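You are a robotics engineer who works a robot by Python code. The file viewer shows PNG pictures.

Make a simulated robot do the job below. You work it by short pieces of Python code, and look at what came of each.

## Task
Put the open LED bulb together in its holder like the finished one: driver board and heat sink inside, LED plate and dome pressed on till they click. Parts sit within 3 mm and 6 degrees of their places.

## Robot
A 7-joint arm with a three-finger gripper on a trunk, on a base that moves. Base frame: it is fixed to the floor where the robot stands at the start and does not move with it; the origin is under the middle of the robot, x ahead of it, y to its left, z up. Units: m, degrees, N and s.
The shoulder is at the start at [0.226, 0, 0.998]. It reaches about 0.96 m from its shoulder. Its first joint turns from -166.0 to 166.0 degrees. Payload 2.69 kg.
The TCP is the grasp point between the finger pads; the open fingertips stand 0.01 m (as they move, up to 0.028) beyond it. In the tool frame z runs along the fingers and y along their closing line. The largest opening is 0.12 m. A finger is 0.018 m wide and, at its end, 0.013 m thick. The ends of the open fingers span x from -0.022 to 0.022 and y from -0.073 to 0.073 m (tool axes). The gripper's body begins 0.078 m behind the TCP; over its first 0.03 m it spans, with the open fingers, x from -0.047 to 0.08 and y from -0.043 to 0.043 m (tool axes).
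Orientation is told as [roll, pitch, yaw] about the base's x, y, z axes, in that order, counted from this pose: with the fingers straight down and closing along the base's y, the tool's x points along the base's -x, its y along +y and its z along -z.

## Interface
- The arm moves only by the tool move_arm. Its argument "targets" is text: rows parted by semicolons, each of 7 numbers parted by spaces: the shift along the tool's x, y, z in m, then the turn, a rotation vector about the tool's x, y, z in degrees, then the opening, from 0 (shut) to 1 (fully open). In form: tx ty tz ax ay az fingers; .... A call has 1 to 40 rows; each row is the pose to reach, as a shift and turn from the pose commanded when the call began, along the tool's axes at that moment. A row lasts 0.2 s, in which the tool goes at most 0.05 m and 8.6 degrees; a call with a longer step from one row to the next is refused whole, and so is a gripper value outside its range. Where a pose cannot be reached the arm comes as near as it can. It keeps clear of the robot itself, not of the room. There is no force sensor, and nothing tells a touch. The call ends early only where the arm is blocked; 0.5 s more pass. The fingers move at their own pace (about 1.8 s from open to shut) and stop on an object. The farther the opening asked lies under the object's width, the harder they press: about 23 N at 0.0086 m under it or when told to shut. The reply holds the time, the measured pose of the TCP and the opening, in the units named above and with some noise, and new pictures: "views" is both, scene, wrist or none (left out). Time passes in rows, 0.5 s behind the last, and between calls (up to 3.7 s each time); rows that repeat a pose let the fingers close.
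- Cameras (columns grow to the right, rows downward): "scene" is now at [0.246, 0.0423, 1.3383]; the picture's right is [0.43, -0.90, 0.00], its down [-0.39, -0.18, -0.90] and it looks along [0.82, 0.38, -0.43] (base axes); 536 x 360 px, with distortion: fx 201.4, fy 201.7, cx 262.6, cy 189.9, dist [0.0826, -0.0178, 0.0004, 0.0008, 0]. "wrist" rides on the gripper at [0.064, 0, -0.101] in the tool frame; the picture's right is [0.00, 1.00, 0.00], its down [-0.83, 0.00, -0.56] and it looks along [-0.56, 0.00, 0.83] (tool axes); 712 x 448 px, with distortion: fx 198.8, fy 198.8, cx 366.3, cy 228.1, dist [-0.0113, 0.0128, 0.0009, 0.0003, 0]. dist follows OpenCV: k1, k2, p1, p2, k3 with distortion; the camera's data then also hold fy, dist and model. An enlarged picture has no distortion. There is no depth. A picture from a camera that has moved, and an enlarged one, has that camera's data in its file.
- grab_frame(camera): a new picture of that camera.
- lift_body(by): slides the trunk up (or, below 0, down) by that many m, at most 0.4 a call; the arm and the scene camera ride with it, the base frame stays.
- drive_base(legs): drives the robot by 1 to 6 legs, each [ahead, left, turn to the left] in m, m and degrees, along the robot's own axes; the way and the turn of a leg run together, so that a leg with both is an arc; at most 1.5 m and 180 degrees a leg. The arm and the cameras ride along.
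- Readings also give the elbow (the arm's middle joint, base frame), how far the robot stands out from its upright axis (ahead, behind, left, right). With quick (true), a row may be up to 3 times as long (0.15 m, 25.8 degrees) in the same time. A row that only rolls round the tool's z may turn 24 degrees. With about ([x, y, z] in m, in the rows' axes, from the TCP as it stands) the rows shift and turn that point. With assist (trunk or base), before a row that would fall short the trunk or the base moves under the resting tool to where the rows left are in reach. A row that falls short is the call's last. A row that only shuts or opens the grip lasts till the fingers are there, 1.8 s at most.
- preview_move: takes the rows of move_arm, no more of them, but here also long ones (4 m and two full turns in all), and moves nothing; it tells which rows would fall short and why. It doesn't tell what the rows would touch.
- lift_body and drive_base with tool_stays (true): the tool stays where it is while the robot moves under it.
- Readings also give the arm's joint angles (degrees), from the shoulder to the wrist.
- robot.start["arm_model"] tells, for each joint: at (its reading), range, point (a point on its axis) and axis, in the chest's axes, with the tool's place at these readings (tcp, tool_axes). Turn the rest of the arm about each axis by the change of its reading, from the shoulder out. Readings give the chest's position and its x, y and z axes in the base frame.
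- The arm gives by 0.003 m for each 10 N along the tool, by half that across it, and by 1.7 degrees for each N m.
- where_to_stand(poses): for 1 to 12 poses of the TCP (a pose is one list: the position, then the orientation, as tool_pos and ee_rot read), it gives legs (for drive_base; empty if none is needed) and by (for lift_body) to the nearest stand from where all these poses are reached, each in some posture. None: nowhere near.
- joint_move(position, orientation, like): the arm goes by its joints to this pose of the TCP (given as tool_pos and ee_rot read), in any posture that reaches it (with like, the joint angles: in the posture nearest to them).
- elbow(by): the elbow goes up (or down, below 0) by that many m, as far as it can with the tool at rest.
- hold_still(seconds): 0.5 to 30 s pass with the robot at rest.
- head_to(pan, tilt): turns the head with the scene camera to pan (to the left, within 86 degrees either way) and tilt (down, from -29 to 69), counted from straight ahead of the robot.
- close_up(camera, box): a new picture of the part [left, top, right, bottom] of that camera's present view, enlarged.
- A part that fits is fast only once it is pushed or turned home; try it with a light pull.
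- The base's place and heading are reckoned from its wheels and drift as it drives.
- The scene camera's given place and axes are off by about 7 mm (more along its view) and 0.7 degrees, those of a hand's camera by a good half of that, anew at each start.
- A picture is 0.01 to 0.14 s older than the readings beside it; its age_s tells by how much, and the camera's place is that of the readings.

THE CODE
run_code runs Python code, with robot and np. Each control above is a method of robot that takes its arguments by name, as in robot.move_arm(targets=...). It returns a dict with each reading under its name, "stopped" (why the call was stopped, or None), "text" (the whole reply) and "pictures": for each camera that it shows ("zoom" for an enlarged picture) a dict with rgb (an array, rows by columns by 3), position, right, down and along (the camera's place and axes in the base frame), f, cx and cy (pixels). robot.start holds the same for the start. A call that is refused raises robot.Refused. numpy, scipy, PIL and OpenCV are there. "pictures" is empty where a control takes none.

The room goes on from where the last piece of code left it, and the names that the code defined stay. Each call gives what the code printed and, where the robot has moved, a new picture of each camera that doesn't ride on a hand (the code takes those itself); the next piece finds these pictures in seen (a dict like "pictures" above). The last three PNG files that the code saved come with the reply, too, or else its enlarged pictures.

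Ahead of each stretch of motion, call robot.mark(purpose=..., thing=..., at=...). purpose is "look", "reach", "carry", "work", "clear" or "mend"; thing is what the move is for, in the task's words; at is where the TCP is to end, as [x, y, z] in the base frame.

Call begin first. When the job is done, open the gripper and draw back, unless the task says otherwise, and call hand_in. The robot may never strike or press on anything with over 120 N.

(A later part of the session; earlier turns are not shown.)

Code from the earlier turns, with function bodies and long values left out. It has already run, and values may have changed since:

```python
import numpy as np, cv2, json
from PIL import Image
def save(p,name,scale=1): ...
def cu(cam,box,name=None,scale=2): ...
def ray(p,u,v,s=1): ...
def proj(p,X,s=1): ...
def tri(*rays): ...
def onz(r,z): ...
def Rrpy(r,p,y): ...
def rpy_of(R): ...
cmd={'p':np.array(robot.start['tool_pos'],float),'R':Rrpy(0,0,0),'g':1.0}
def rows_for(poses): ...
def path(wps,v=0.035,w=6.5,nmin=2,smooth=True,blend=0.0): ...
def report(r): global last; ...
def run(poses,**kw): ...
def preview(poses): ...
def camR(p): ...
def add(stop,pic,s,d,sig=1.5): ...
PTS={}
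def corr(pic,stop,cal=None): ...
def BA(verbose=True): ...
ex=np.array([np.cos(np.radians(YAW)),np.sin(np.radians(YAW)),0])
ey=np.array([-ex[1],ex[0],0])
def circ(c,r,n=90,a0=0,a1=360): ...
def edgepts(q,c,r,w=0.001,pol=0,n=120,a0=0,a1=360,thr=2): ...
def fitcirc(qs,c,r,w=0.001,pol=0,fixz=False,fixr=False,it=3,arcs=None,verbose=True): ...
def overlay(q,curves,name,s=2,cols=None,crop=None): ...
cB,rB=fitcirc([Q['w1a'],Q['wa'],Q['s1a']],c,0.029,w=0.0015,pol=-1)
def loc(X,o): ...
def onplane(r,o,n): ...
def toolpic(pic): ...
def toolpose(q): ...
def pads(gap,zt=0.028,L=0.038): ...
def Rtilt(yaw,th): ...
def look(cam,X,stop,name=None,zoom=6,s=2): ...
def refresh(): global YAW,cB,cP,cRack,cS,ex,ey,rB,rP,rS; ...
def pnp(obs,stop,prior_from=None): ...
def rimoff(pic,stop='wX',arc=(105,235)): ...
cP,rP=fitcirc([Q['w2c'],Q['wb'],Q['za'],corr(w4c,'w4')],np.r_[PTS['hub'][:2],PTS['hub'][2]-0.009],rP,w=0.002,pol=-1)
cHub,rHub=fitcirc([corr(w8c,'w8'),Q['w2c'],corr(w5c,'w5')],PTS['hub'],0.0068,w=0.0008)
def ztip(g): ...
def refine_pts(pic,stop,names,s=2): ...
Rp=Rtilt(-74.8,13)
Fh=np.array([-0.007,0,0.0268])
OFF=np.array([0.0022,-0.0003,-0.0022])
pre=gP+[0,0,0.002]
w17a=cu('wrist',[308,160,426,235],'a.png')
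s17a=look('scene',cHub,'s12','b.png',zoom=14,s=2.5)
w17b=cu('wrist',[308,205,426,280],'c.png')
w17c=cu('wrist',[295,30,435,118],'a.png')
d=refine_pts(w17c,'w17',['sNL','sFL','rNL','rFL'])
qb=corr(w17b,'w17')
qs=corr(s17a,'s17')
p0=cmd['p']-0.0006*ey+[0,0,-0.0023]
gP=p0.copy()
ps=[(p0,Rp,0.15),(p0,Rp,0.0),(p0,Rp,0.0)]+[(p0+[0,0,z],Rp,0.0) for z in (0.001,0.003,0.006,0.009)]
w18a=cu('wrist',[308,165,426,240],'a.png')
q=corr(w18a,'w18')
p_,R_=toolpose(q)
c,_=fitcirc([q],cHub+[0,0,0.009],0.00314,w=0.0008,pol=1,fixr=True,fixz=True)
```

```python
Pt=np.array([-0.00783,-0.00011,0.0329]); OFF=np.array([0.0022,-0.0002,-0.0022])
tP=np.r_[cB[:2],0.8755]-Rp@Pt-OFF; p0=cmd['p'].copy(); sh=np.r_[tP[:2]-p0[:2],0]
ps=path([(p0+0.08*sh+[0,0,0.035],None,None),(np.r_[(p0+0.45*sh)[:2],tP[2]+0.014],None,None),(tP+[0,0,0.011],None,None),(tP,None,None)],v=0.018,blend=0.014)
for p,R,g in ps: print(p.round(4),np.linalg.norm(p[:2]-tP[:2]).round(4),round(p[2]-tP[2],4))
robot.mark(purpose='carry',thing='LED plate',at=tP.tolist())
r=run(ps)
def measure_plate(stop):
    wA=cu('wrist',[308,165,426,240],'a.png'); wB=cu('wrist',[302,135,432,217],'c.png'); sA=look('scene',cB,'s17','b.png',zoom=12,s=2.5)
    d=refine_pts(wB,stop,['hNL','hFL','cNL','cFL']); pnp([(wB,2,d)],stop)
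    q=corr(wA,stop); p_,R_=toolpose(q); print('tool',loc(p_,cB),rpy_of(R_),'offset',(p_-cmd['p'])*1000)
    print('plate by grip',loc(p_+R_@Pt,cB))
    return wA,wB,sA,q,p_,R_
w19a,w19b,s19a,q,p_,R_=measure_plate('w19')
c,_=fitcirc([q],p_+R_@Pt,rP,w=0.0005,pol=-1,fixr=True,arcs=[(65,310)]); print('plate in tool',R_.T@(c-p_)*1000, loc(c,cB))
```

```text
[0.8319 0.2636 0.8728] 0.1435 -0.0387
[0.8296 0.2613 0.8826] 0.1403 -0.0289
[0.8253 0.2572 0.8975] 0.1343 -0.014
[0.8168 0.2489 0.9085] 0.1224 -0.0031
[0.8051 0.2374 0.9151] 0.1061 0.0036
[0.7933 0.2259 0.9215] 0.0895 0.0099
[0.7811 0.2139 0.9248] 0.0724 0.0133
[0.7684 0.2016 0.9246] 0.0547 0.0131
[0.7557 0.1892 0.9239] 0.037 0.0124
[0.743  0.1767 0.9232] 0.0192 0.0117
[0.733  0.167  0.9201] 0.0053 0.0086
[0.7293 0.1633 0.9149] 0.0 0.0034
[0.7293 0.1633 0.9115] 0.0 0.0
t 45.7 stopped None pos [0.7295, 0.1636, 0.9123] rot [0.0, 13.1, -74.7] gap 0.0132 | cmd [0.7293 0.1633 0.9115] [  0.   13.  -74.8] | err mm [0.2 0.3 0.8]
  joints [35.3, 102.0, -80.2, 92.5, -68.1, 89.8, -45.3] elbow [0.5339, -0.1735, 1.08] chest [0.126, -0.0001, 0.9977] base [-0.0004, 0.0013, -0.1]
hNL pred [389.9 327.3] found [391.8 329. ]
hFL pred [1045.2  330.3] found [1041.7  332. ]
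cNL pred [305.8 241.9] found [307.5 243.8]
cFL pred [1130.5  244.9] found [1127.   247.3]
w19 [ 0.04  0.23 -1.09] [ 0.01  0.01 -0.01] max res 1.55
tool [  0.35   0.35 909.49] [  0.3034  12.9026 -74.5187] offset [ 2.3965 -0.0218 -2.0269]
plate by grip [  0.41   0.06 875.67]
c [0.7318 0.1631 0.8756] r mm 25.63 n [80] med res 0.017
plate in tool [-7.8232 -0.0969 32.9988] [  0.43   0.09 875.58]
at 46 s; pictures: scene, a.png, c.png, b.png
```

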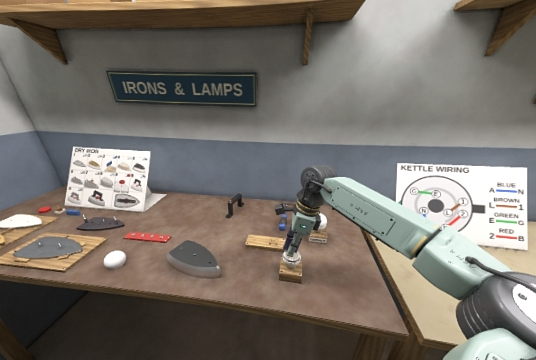

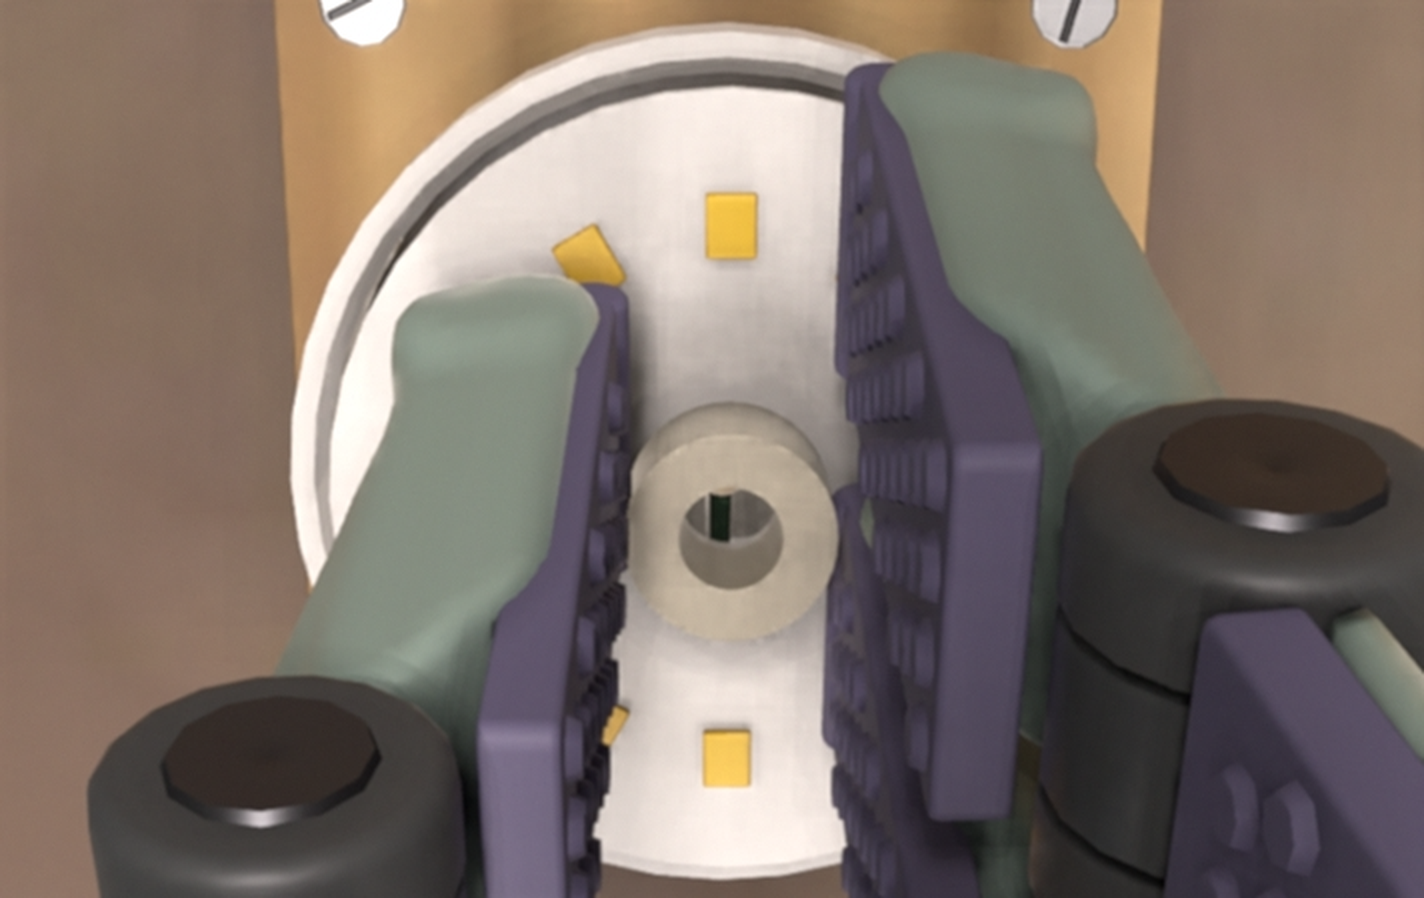

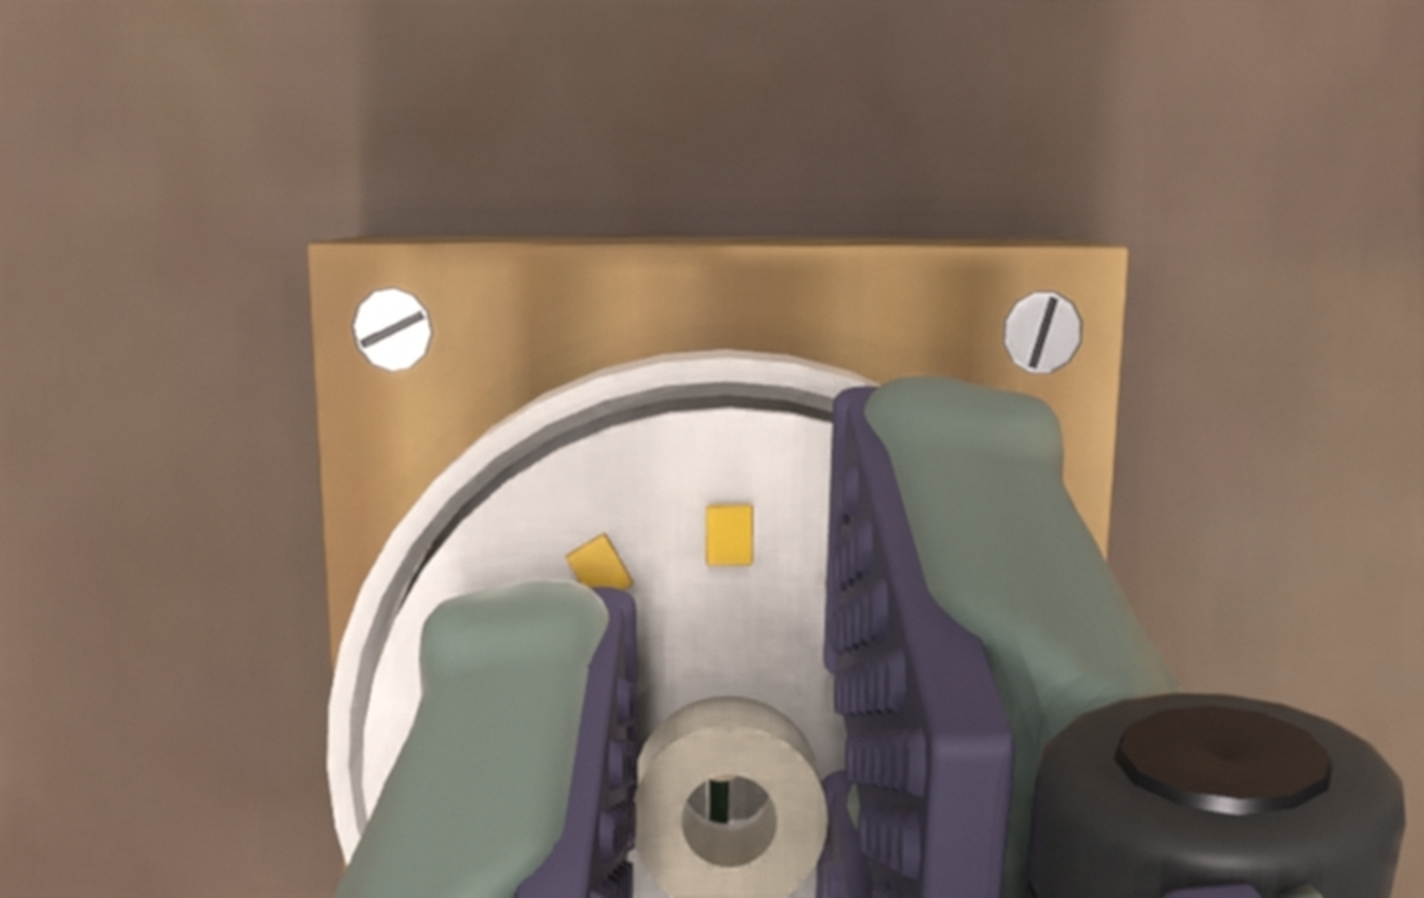

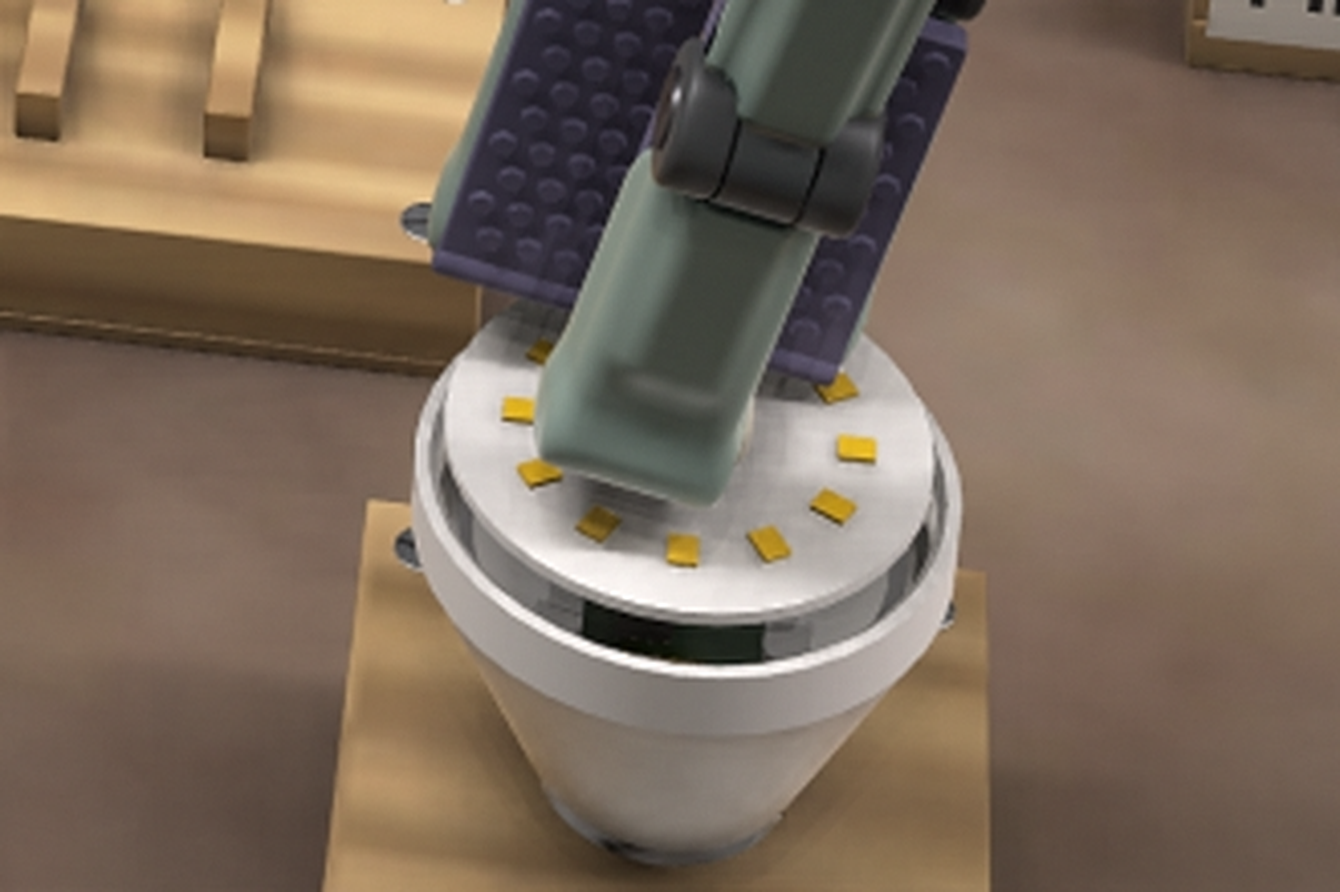

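```python
p0=cmd['p'].copy(); d=-0.00042*ex-0.00008*ey
pSeat=p0+d+[0,0,-0.013]
ps=[(p0+d+[0,0,z],Rp,0.0) for z in (-0.001,-0.0028,-0.0046,-0.0066,-0.0086,-0.0104,-0.0118,-0.013)]
robot.mark(purpose='carry',thing='LED plate',at=pSeat.tolist())
r=run(ps)
w20a,w20b,s20a,q,p_,R_=measure_plate('w20')
```

```text
t 47.6 stopped None pos [0.729, 0.1637, 0.9013] rot [0.2, 13.0, -74.7] gap 0.0132 | cmd [0.7289 0.1631 0.8985] [  0.   13.  -74.8] | err mm [0.1 0.6 2.8]
  joints [35.7, 101.2, -81.0, 93.5, -69.0, 88.8, -45.1] elbow [0.5307, -0.1784, 1.0746] chest [0.1259, -0.0001, 0.9978] base [-0.0004, 0.0013, -0.1]
hNL pred [375.9 350.4] found [380.8 336.5]
hFL pred [1069.5  353.3] found [1070.5  339.3]
cNL pred [286.5 260.2] found [291.8 246.1]
cFL pred [1159.9  263.1] found [1161.2  249.6]
w20 [-0.22  1.17 -0.77] [-0.06 -0.01 -0.02] max res 1.67
tool [ -0.51   0.46 898.24] [  0.4929  12.7546 -74.4853] offset [ 1.9208  0.05   -0.283 ]
plate by grip [ -0.34   0.09 864.42]
at 48 s; pictures: scene, a.png, c.png, b.png
```

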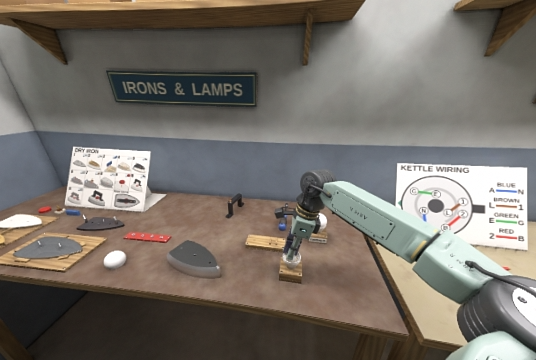

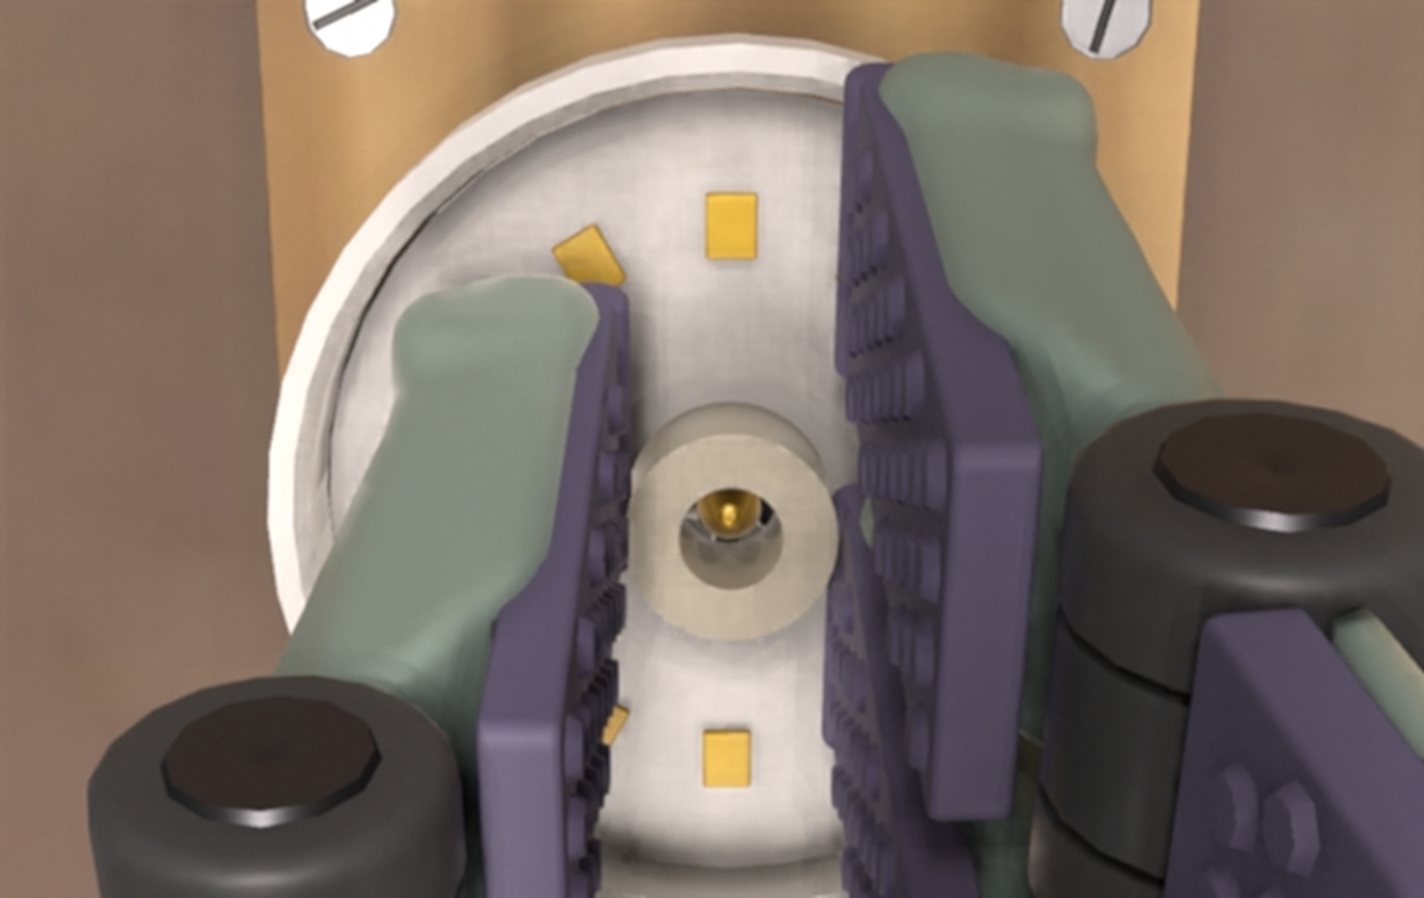

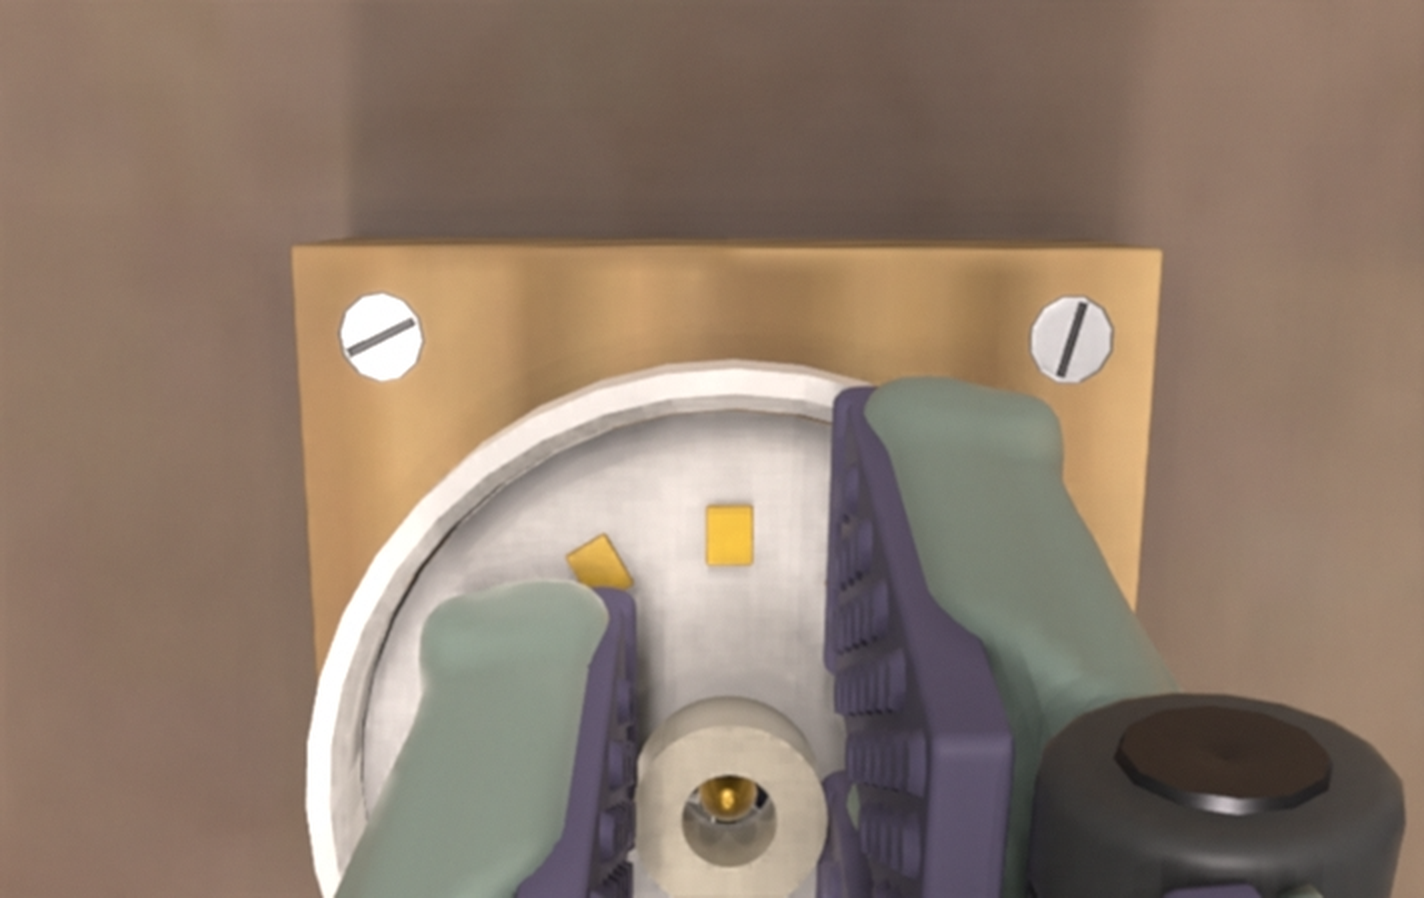

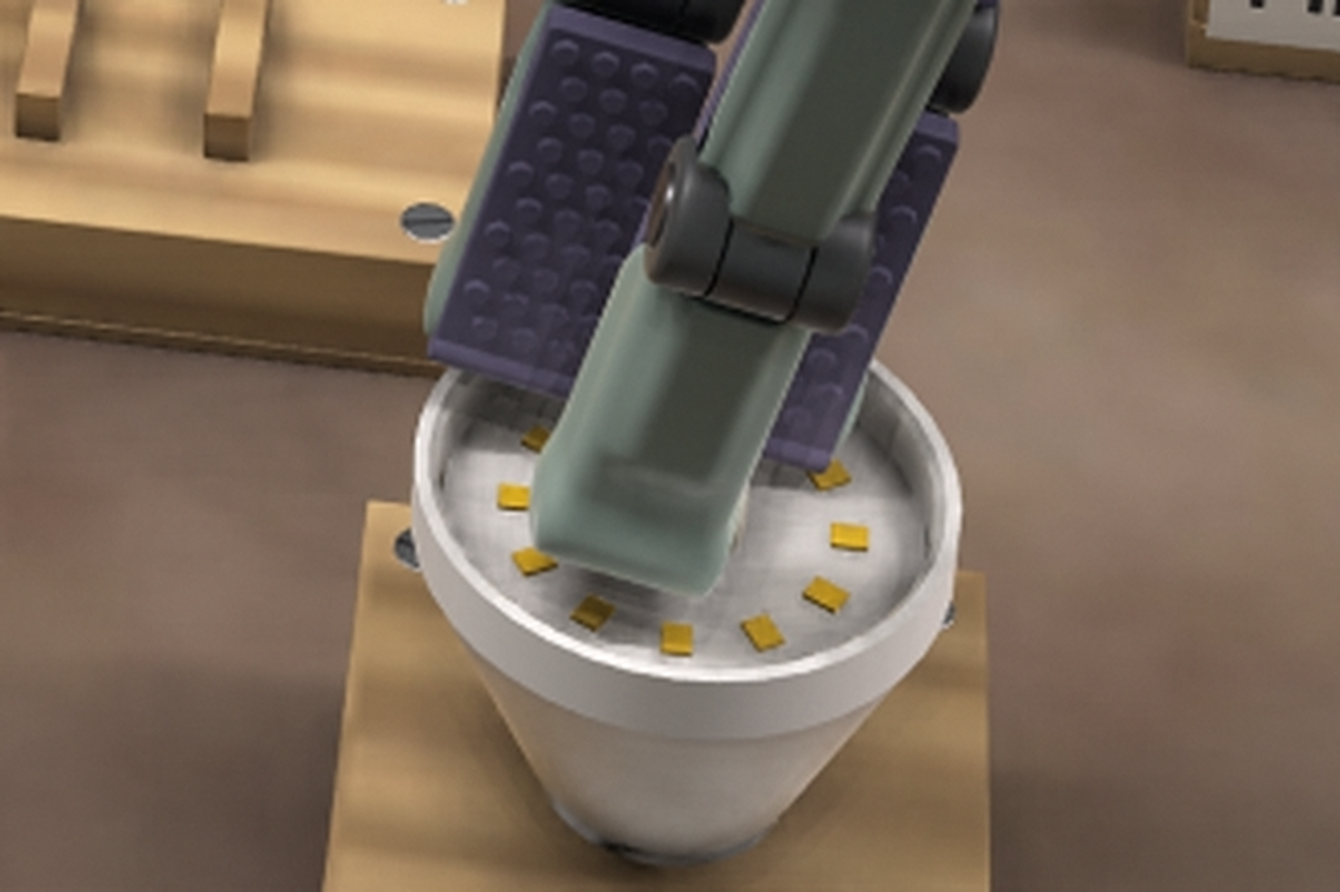

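```python
qs=corr(s20a,'s12')
def body_state(q,qs,tag=''):
    c,_=fitcirc([q],cB,rB-0.0016,w=0.0008,pol=1,fixr=False,fixz=True,arcs=[(100,200)],verbose=False); print(tag,'rim flat inner (wrist)',loc(c,cB),_)
    c,_=fitcirc([qs],cB,rB,w=0.001,pol=-1,fixr=True,fixz=True,arcs=[(110,290)],verbose=False); print(tag,'rim (scene)',loc(c,cB))
body_state(q,qs,'now'); body_state(corr(w19a,'w19'),corr(s19a,'s12'),'before')
A=s19a['rgb'];B=s20a['rgb']; print(s19a['cx'],s19a['cy'],s20a['cx'],s20a['cy'])
im=np.dstack([A.mean(2),B.mean(2),B.mean(2)]).astype(np.uint8)
Image.fromarray(cv2.resize(im[130:357,140:420],None,fx=5,fy=5,interpolation=cv2.INTER_CUBIC)).save('a.png')
```

```text
now rim flat inner (wrist) [ -0.23   0.11 870.59] 0.027076024283709754
now rim (scene) [ -0.01   0.09 870.59]
before rim flat inner (wrist) [  0.15  -0.04 870.59] 0.027070018551040544
before rim (scene) [  0.43   0.03 870.59]
-71.9 -598.6 -71.9 -598.6
at 48 s; pictures: a.png
```

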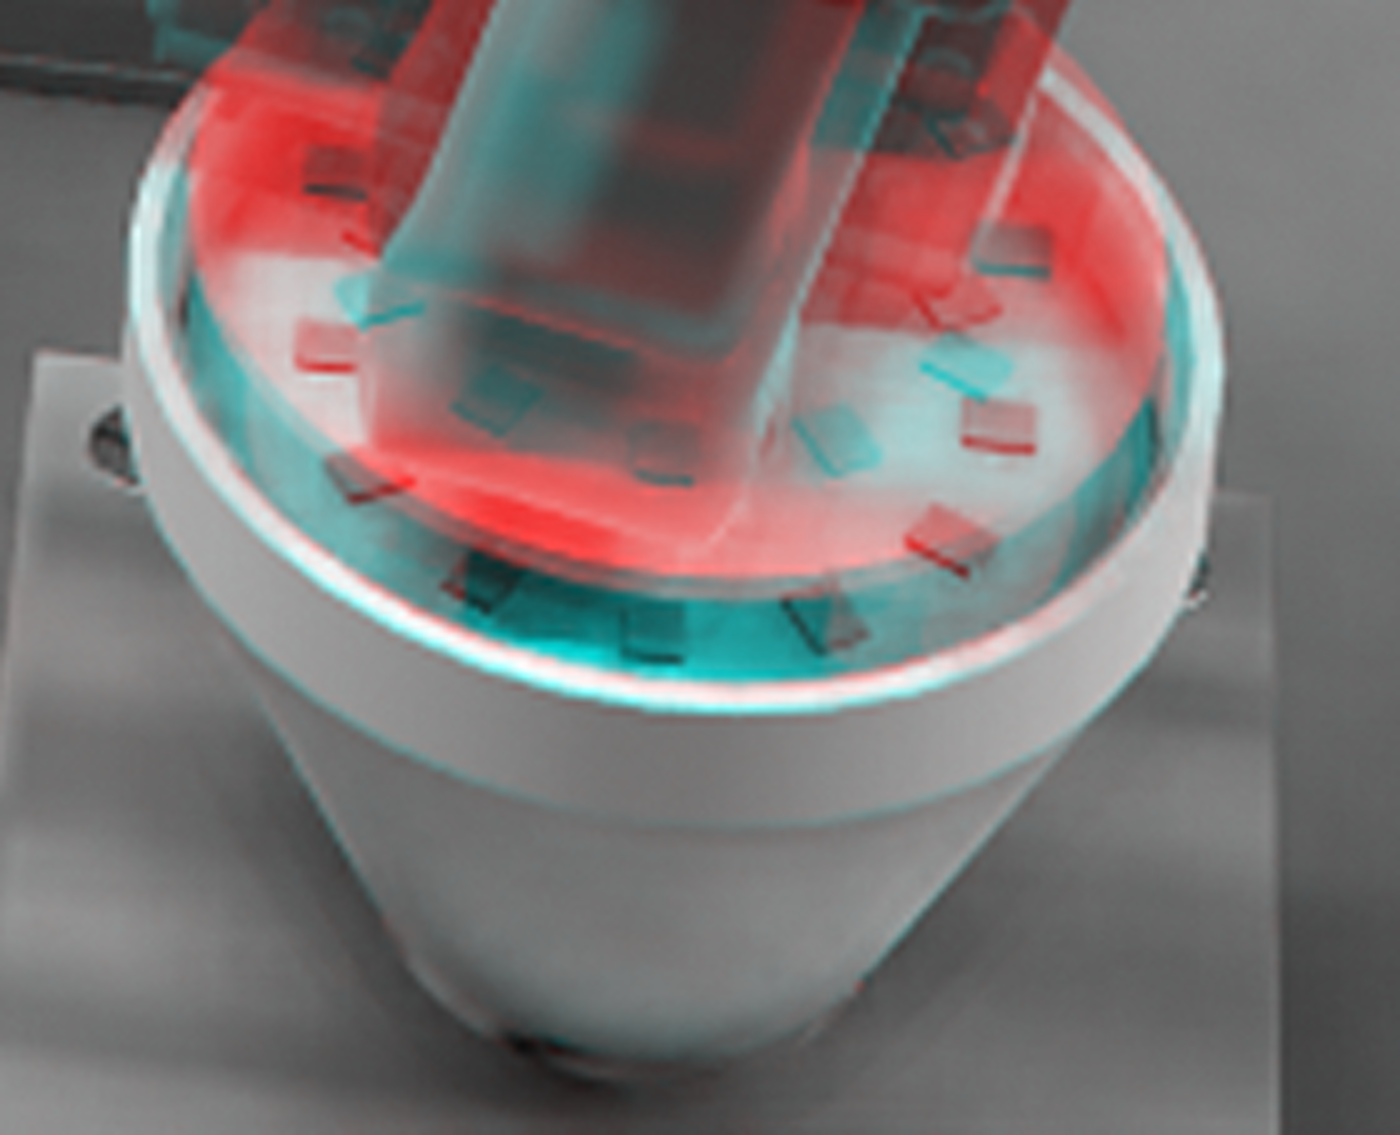

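```python
p0=cmd['p'].copy(); d=0.0005*ex+0.0007*ey+[0,0,-0.006]
ps=[(p0+d*f,Rp,0.0) for f in (0.2,0.4,0.6,0.8,1.0)]
robot.mark(purpose='work',thing='LED plate (press till it clicks)',at=ps[-1][0].tolist())
r=run(ps)
w21a,w21b,s21a,q,p_,R_=measure_plate('w21')
body_state(q,corr(s21a,'s12'))
```

```text
t 48.9 stopped None pos [0.7289, 0.1646, 0.8987] rot [0.3, 13.0, -74.7] gap 0.0132 | cmd [0.7292 0.1639 0.8925] [  0.   13.  -74.8] | err mm [-0.3  0.7  6.2]
  joints [35.6, 101.0, -81.1, 93.6, -69.2, 88.6, -45.1] elbow [0.5328, -0.1773, 1.0706] chest [0.1244, 0.0013, 0.9985] base [-0.0004, 0.0013, -0.1]
hNL pred [378.3 357.3] found [376.  347.6]
hFL pred [1071.1  360.3] found [1069.2  350.4]
cNL pred [289.1 267.3] found [284.9 257.4]
cFL pred [1161.5  270.3] found [1160.4  260.4]
w21 [0.15 0.54 0.33] [-0.04  0.01  0.01] max res 0.77
tool [ -0.24   1.16 896.93] [  0.5027  12.8306 -74.4951] offset [ 1.7032 -0.0124  4.4143]
plate by grip [ -0.06   0.83 863.12]
 rim flat inner (wrist) [ -0.07   0.84 870.59] 0.027133273271560444
 rim (scene) [ -0.08   0.93 870.59]
at 49 s; pictures: scene, a.png, c.png, b.png
```

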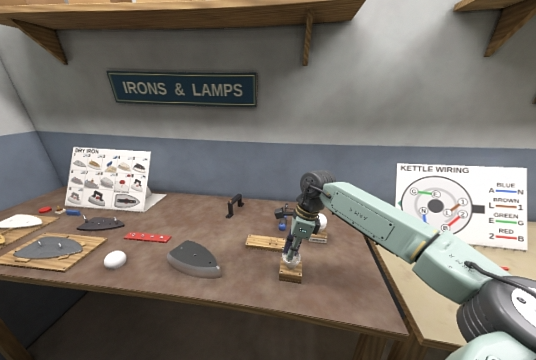

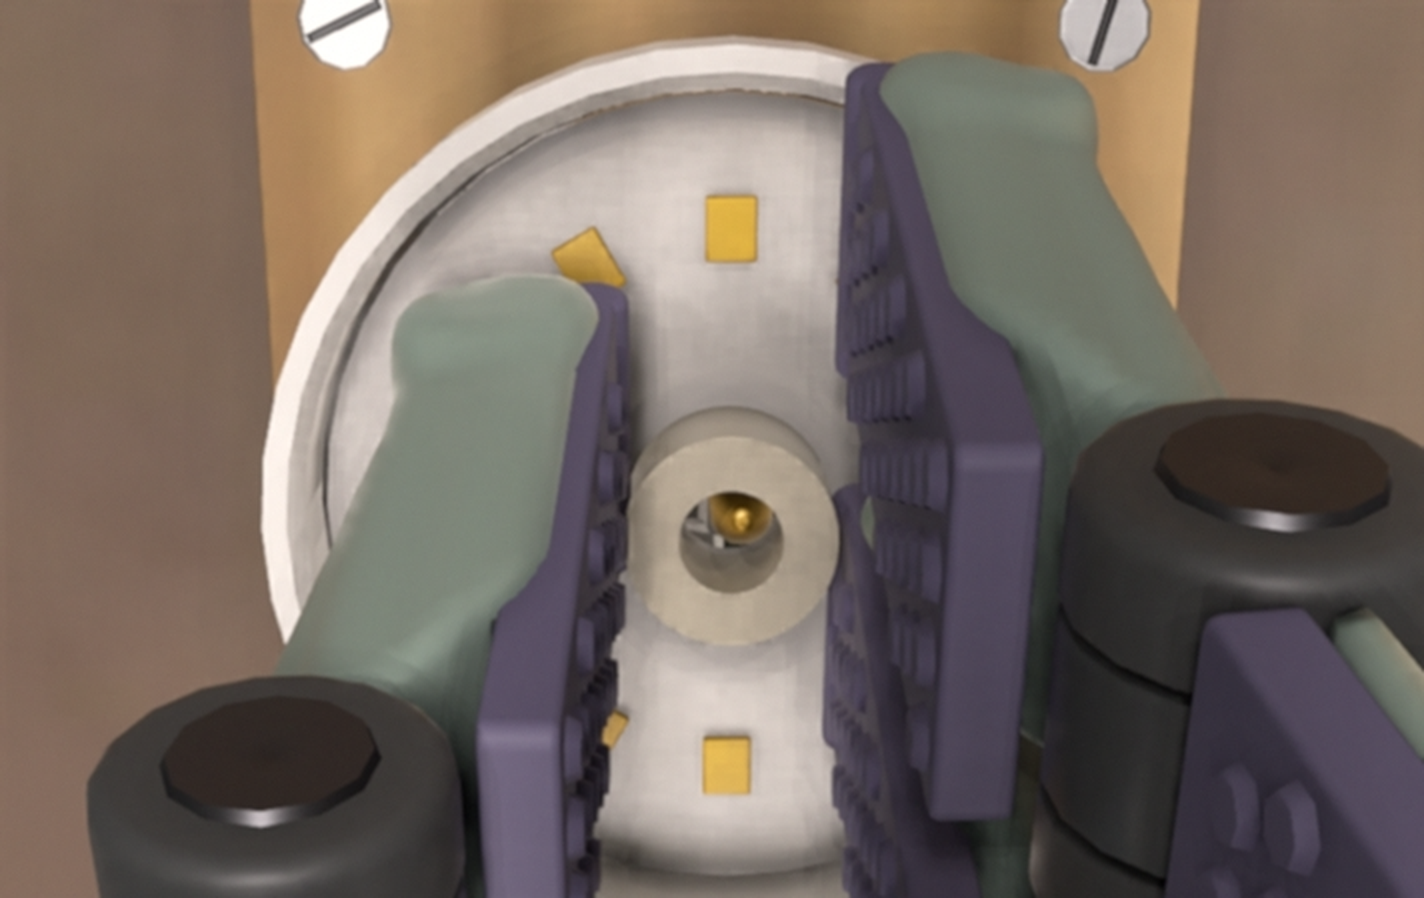

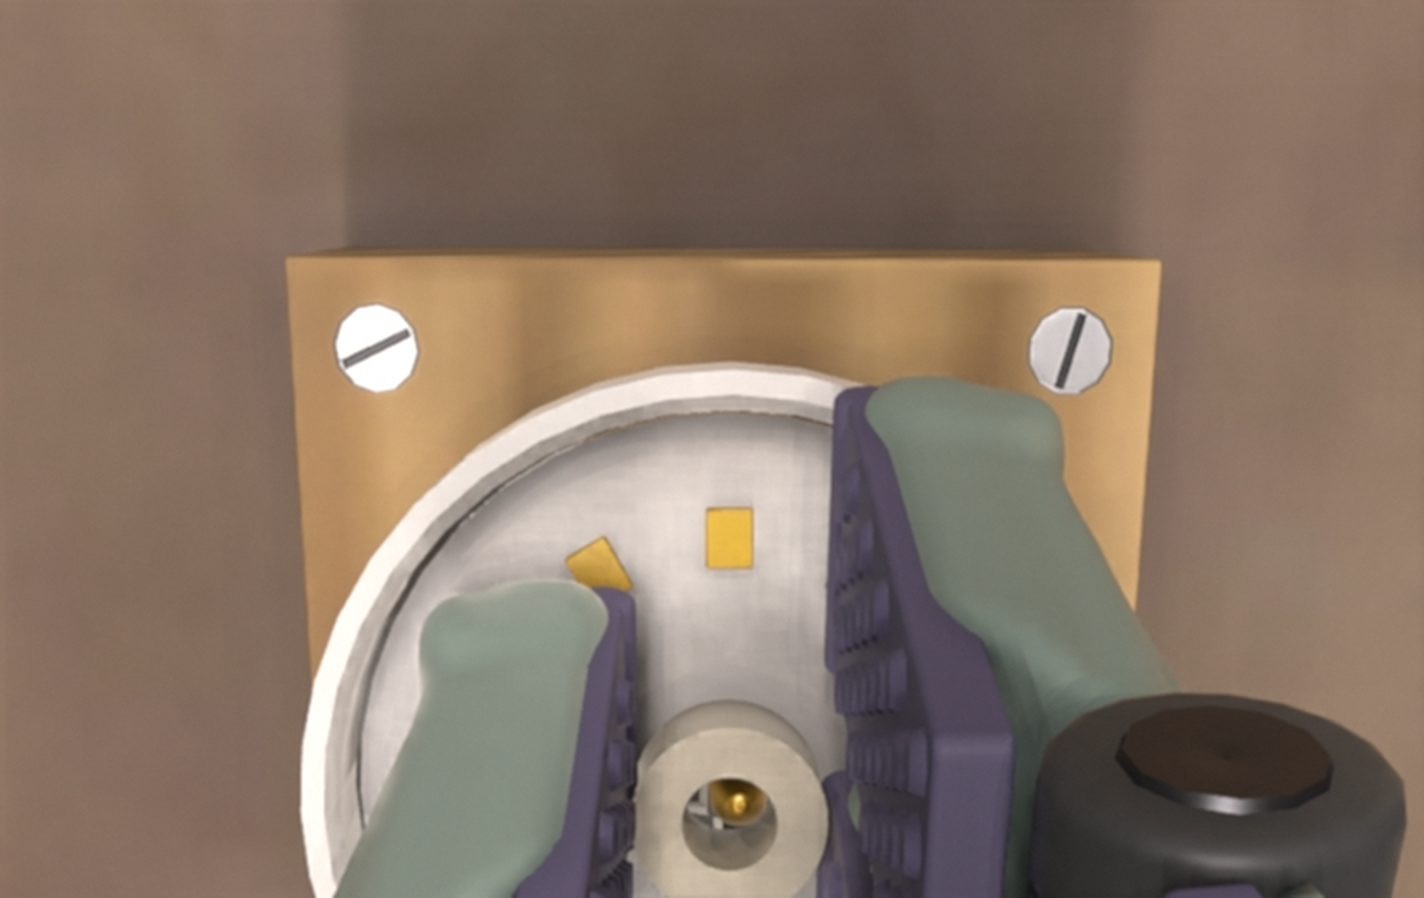

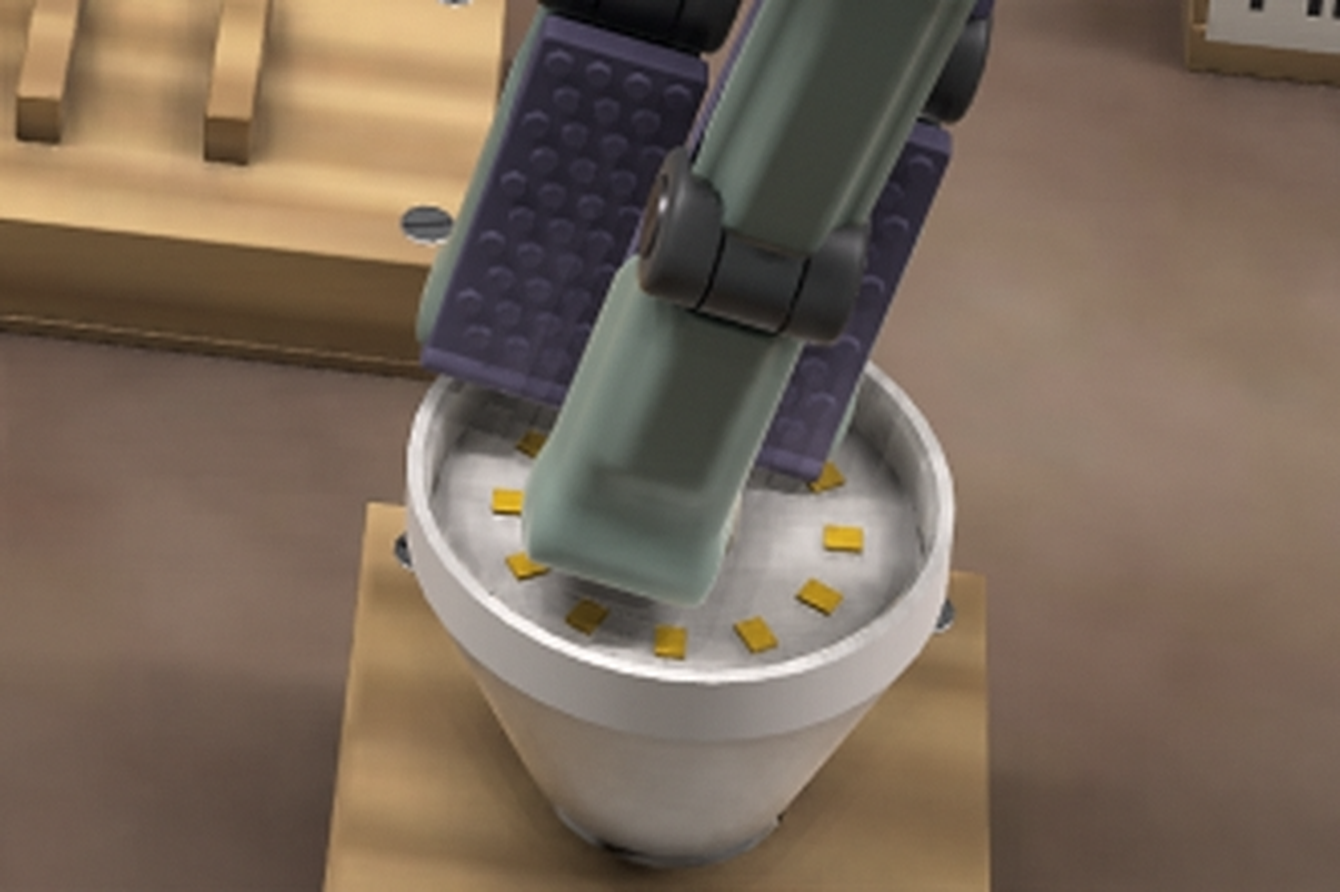

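```python
p0=cmd['p'].copy(); p1=np.r_[pSeat[:2],0.9017]
ps=[(p0+(np.r_[pSeat[:2],0.899]-p0)*f,Rp,0.0) for f in (0.4,0.8,1.0)]+[(np.r_[pSeat[:2],0.9004],Rp,0.0),(p1,Rp,0.0)]
robot.mark(purpose='work',thing='LED plate (light pull to check the click)',at=p1.tolist())
r=run(ps)
w22a,w22b,s22a,q,p_,R_=measure_plate('w22')
body_state(q,corr(s22a,'s12'))
```

```text
t 50.2 stopped None pos [0.7291, 0.1626, 0.9031] rot [0.0, 12.9, -74.7] gap 0.0132 | cmd [0.7289 0.1631 0.9017] [  0.   13.  -74.8] | err mm [ 0.2 -0.5  1.4]
  joints [35.6, 101.3, -80.9, 93.3, -68.8, 89.1, -45.2] elbow [0.5319, -0.1781, 1.0717] chest [0.1266, -0.0006, 0.9969] base [-0.0004, 0.0013, -0.1]
hNL pred [388.6 343.5] found [383.9 332.8]
hFL pred [1073.9  346.1] found [1068.9  335.8]
cNL pred [300.5 254.4] found [295.  243.2]
cFL pred [1163.4  256.9] found [1158.9  246.7]
w22 [0.32 0.68 0.06] [-0.04  0.03 -0.02] max res 0.98
tool [ -0.45   0.36 899.73] [  0.3796  12.6905 -74.5226] offset [ 2.0134 -0.0357 -1.9674]
plate by grip [ -0.34  -0.05 865.92]
 rim flat inner (wrist) [ -0.3   -0.82 870.59] 0.02765710457404601
 rim (scene) [ -4.3    0.04 870.59]
at 50 s; pictures: scene, a.png, c.png, b.png
```

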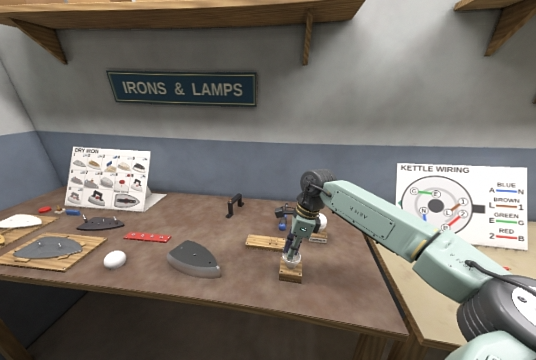

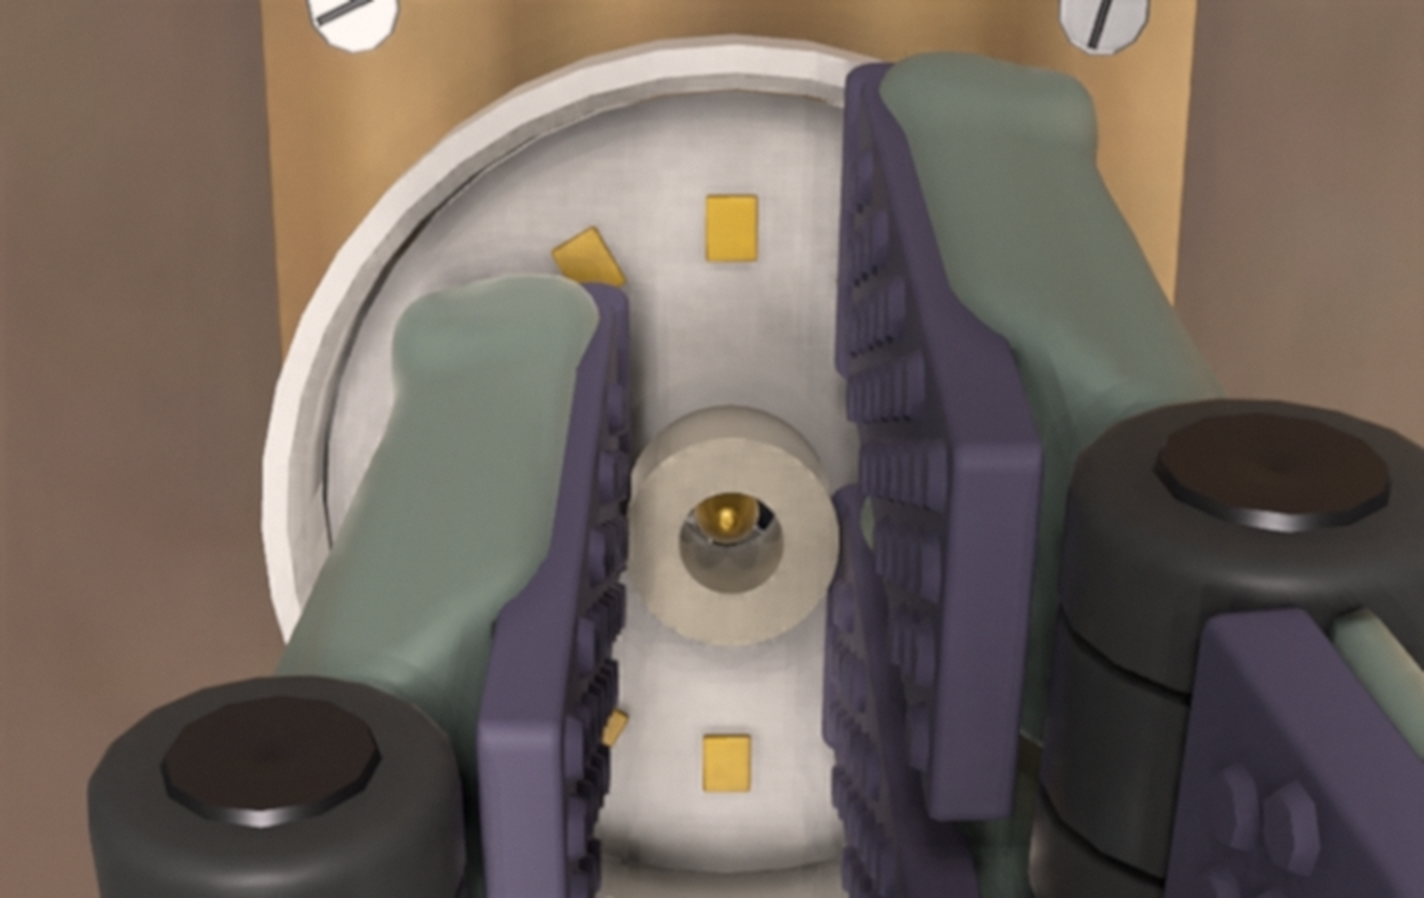

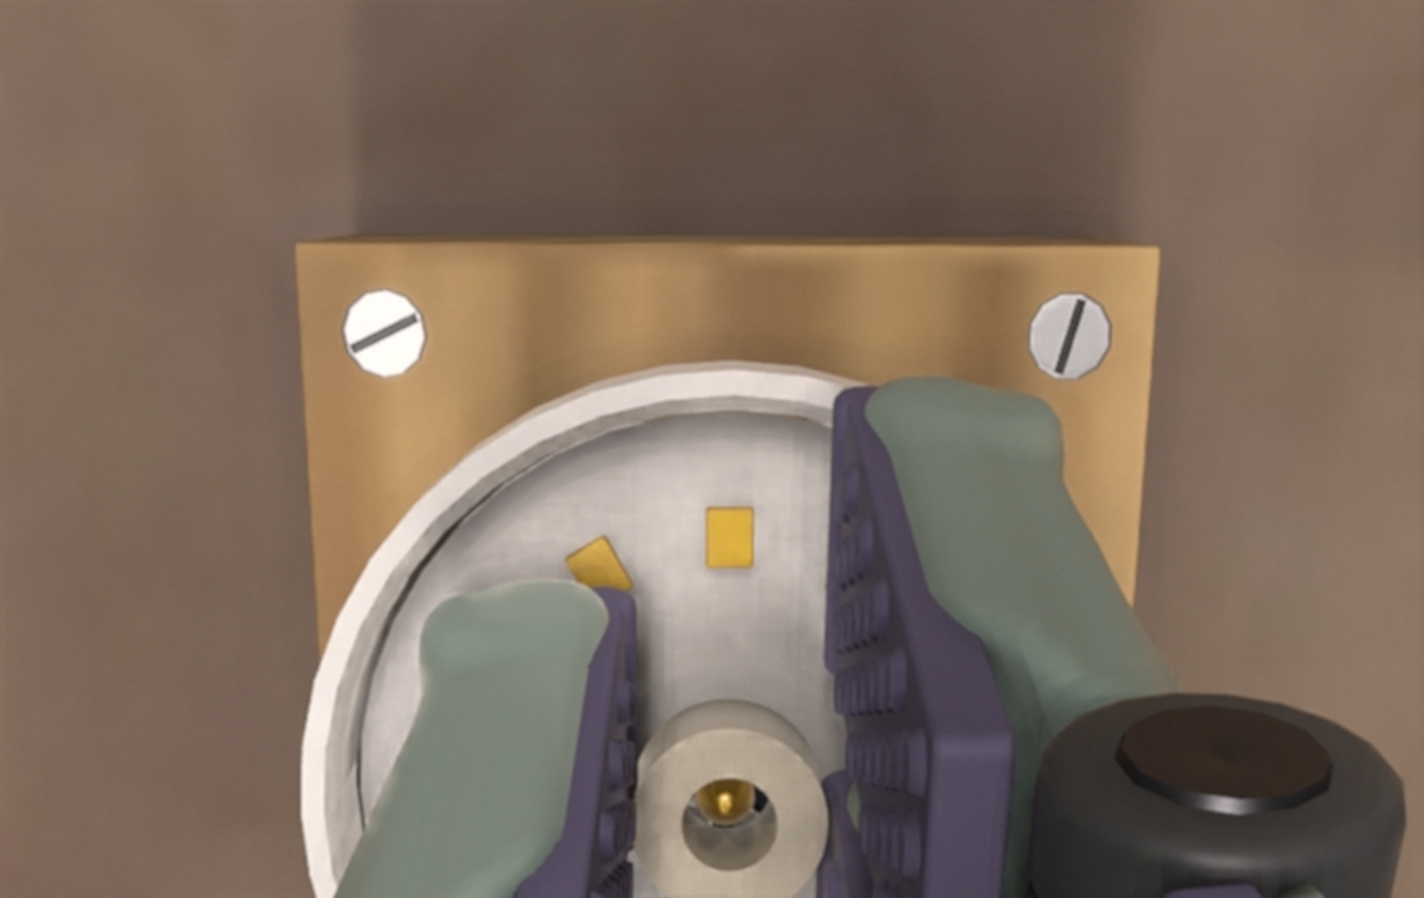

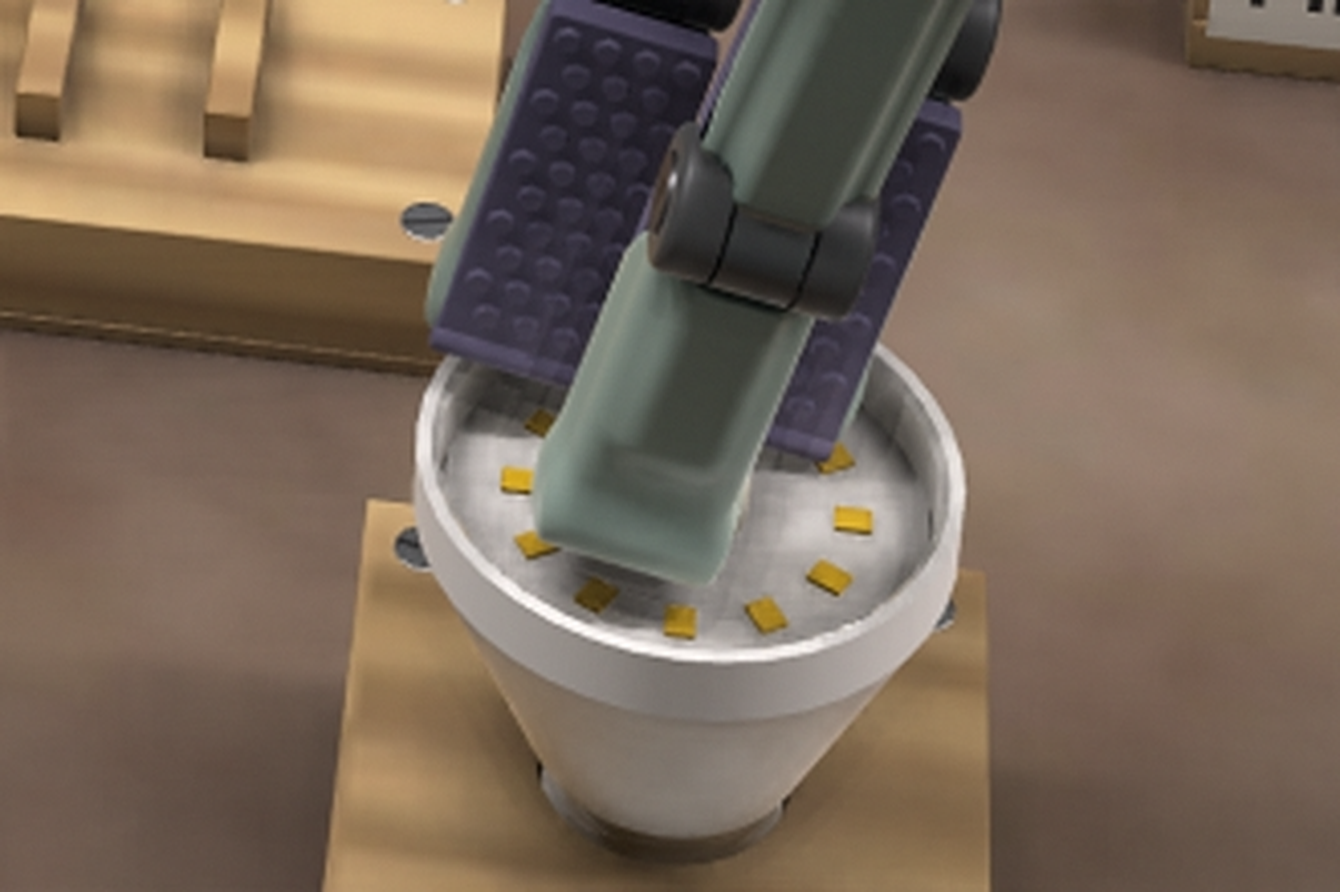

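```python
p1=np.r_[pSeat[:2],0.8986]; go=0.138
ps=[(p1+[0,0,0.0015],Rp,0.0),(p1,Rp,0.0),(p1,Rp,go),(p1,Rp,go)]+[(p1+[0,0,z],Rp,g) for z,g in ((0.002,go),(0.008,go),(0.018,go),(0.028,0.25))]
robot.mark(purpose='clear',thing='LED plate',at=ps[-1][0].tolist())
r=run(ps)
w23a=look('wrist',cB,'w23','a.png',zoom=5); s23a=look('scene',cB,'s17','b.png',zoom=12,s=2.5)
sD=cu('scene',[97,247,133,271],'c.png',2.5)
```

```text
t 52.4 stopped None pos [0.7292, 0.1634, 0.9269] rot [0.1, 12.9, -74.7] gap 0.0301 | cmd [0.7289 0.1631 0.9266] [  0.   13.  -74.8] | err mm [0.3 0.3 0.3]
  joints [35.1, 103.1, -79.1, 91.7, -67.1, 91.0, -45.3] elbow [0.532, -0.1752, 1.0876] chest [0.1266, -0.0006, 0.9969] base [-0.0004, 0.0013, -0.1]
at 52 s; pictures: scene, a.png, b.png, c.png
```

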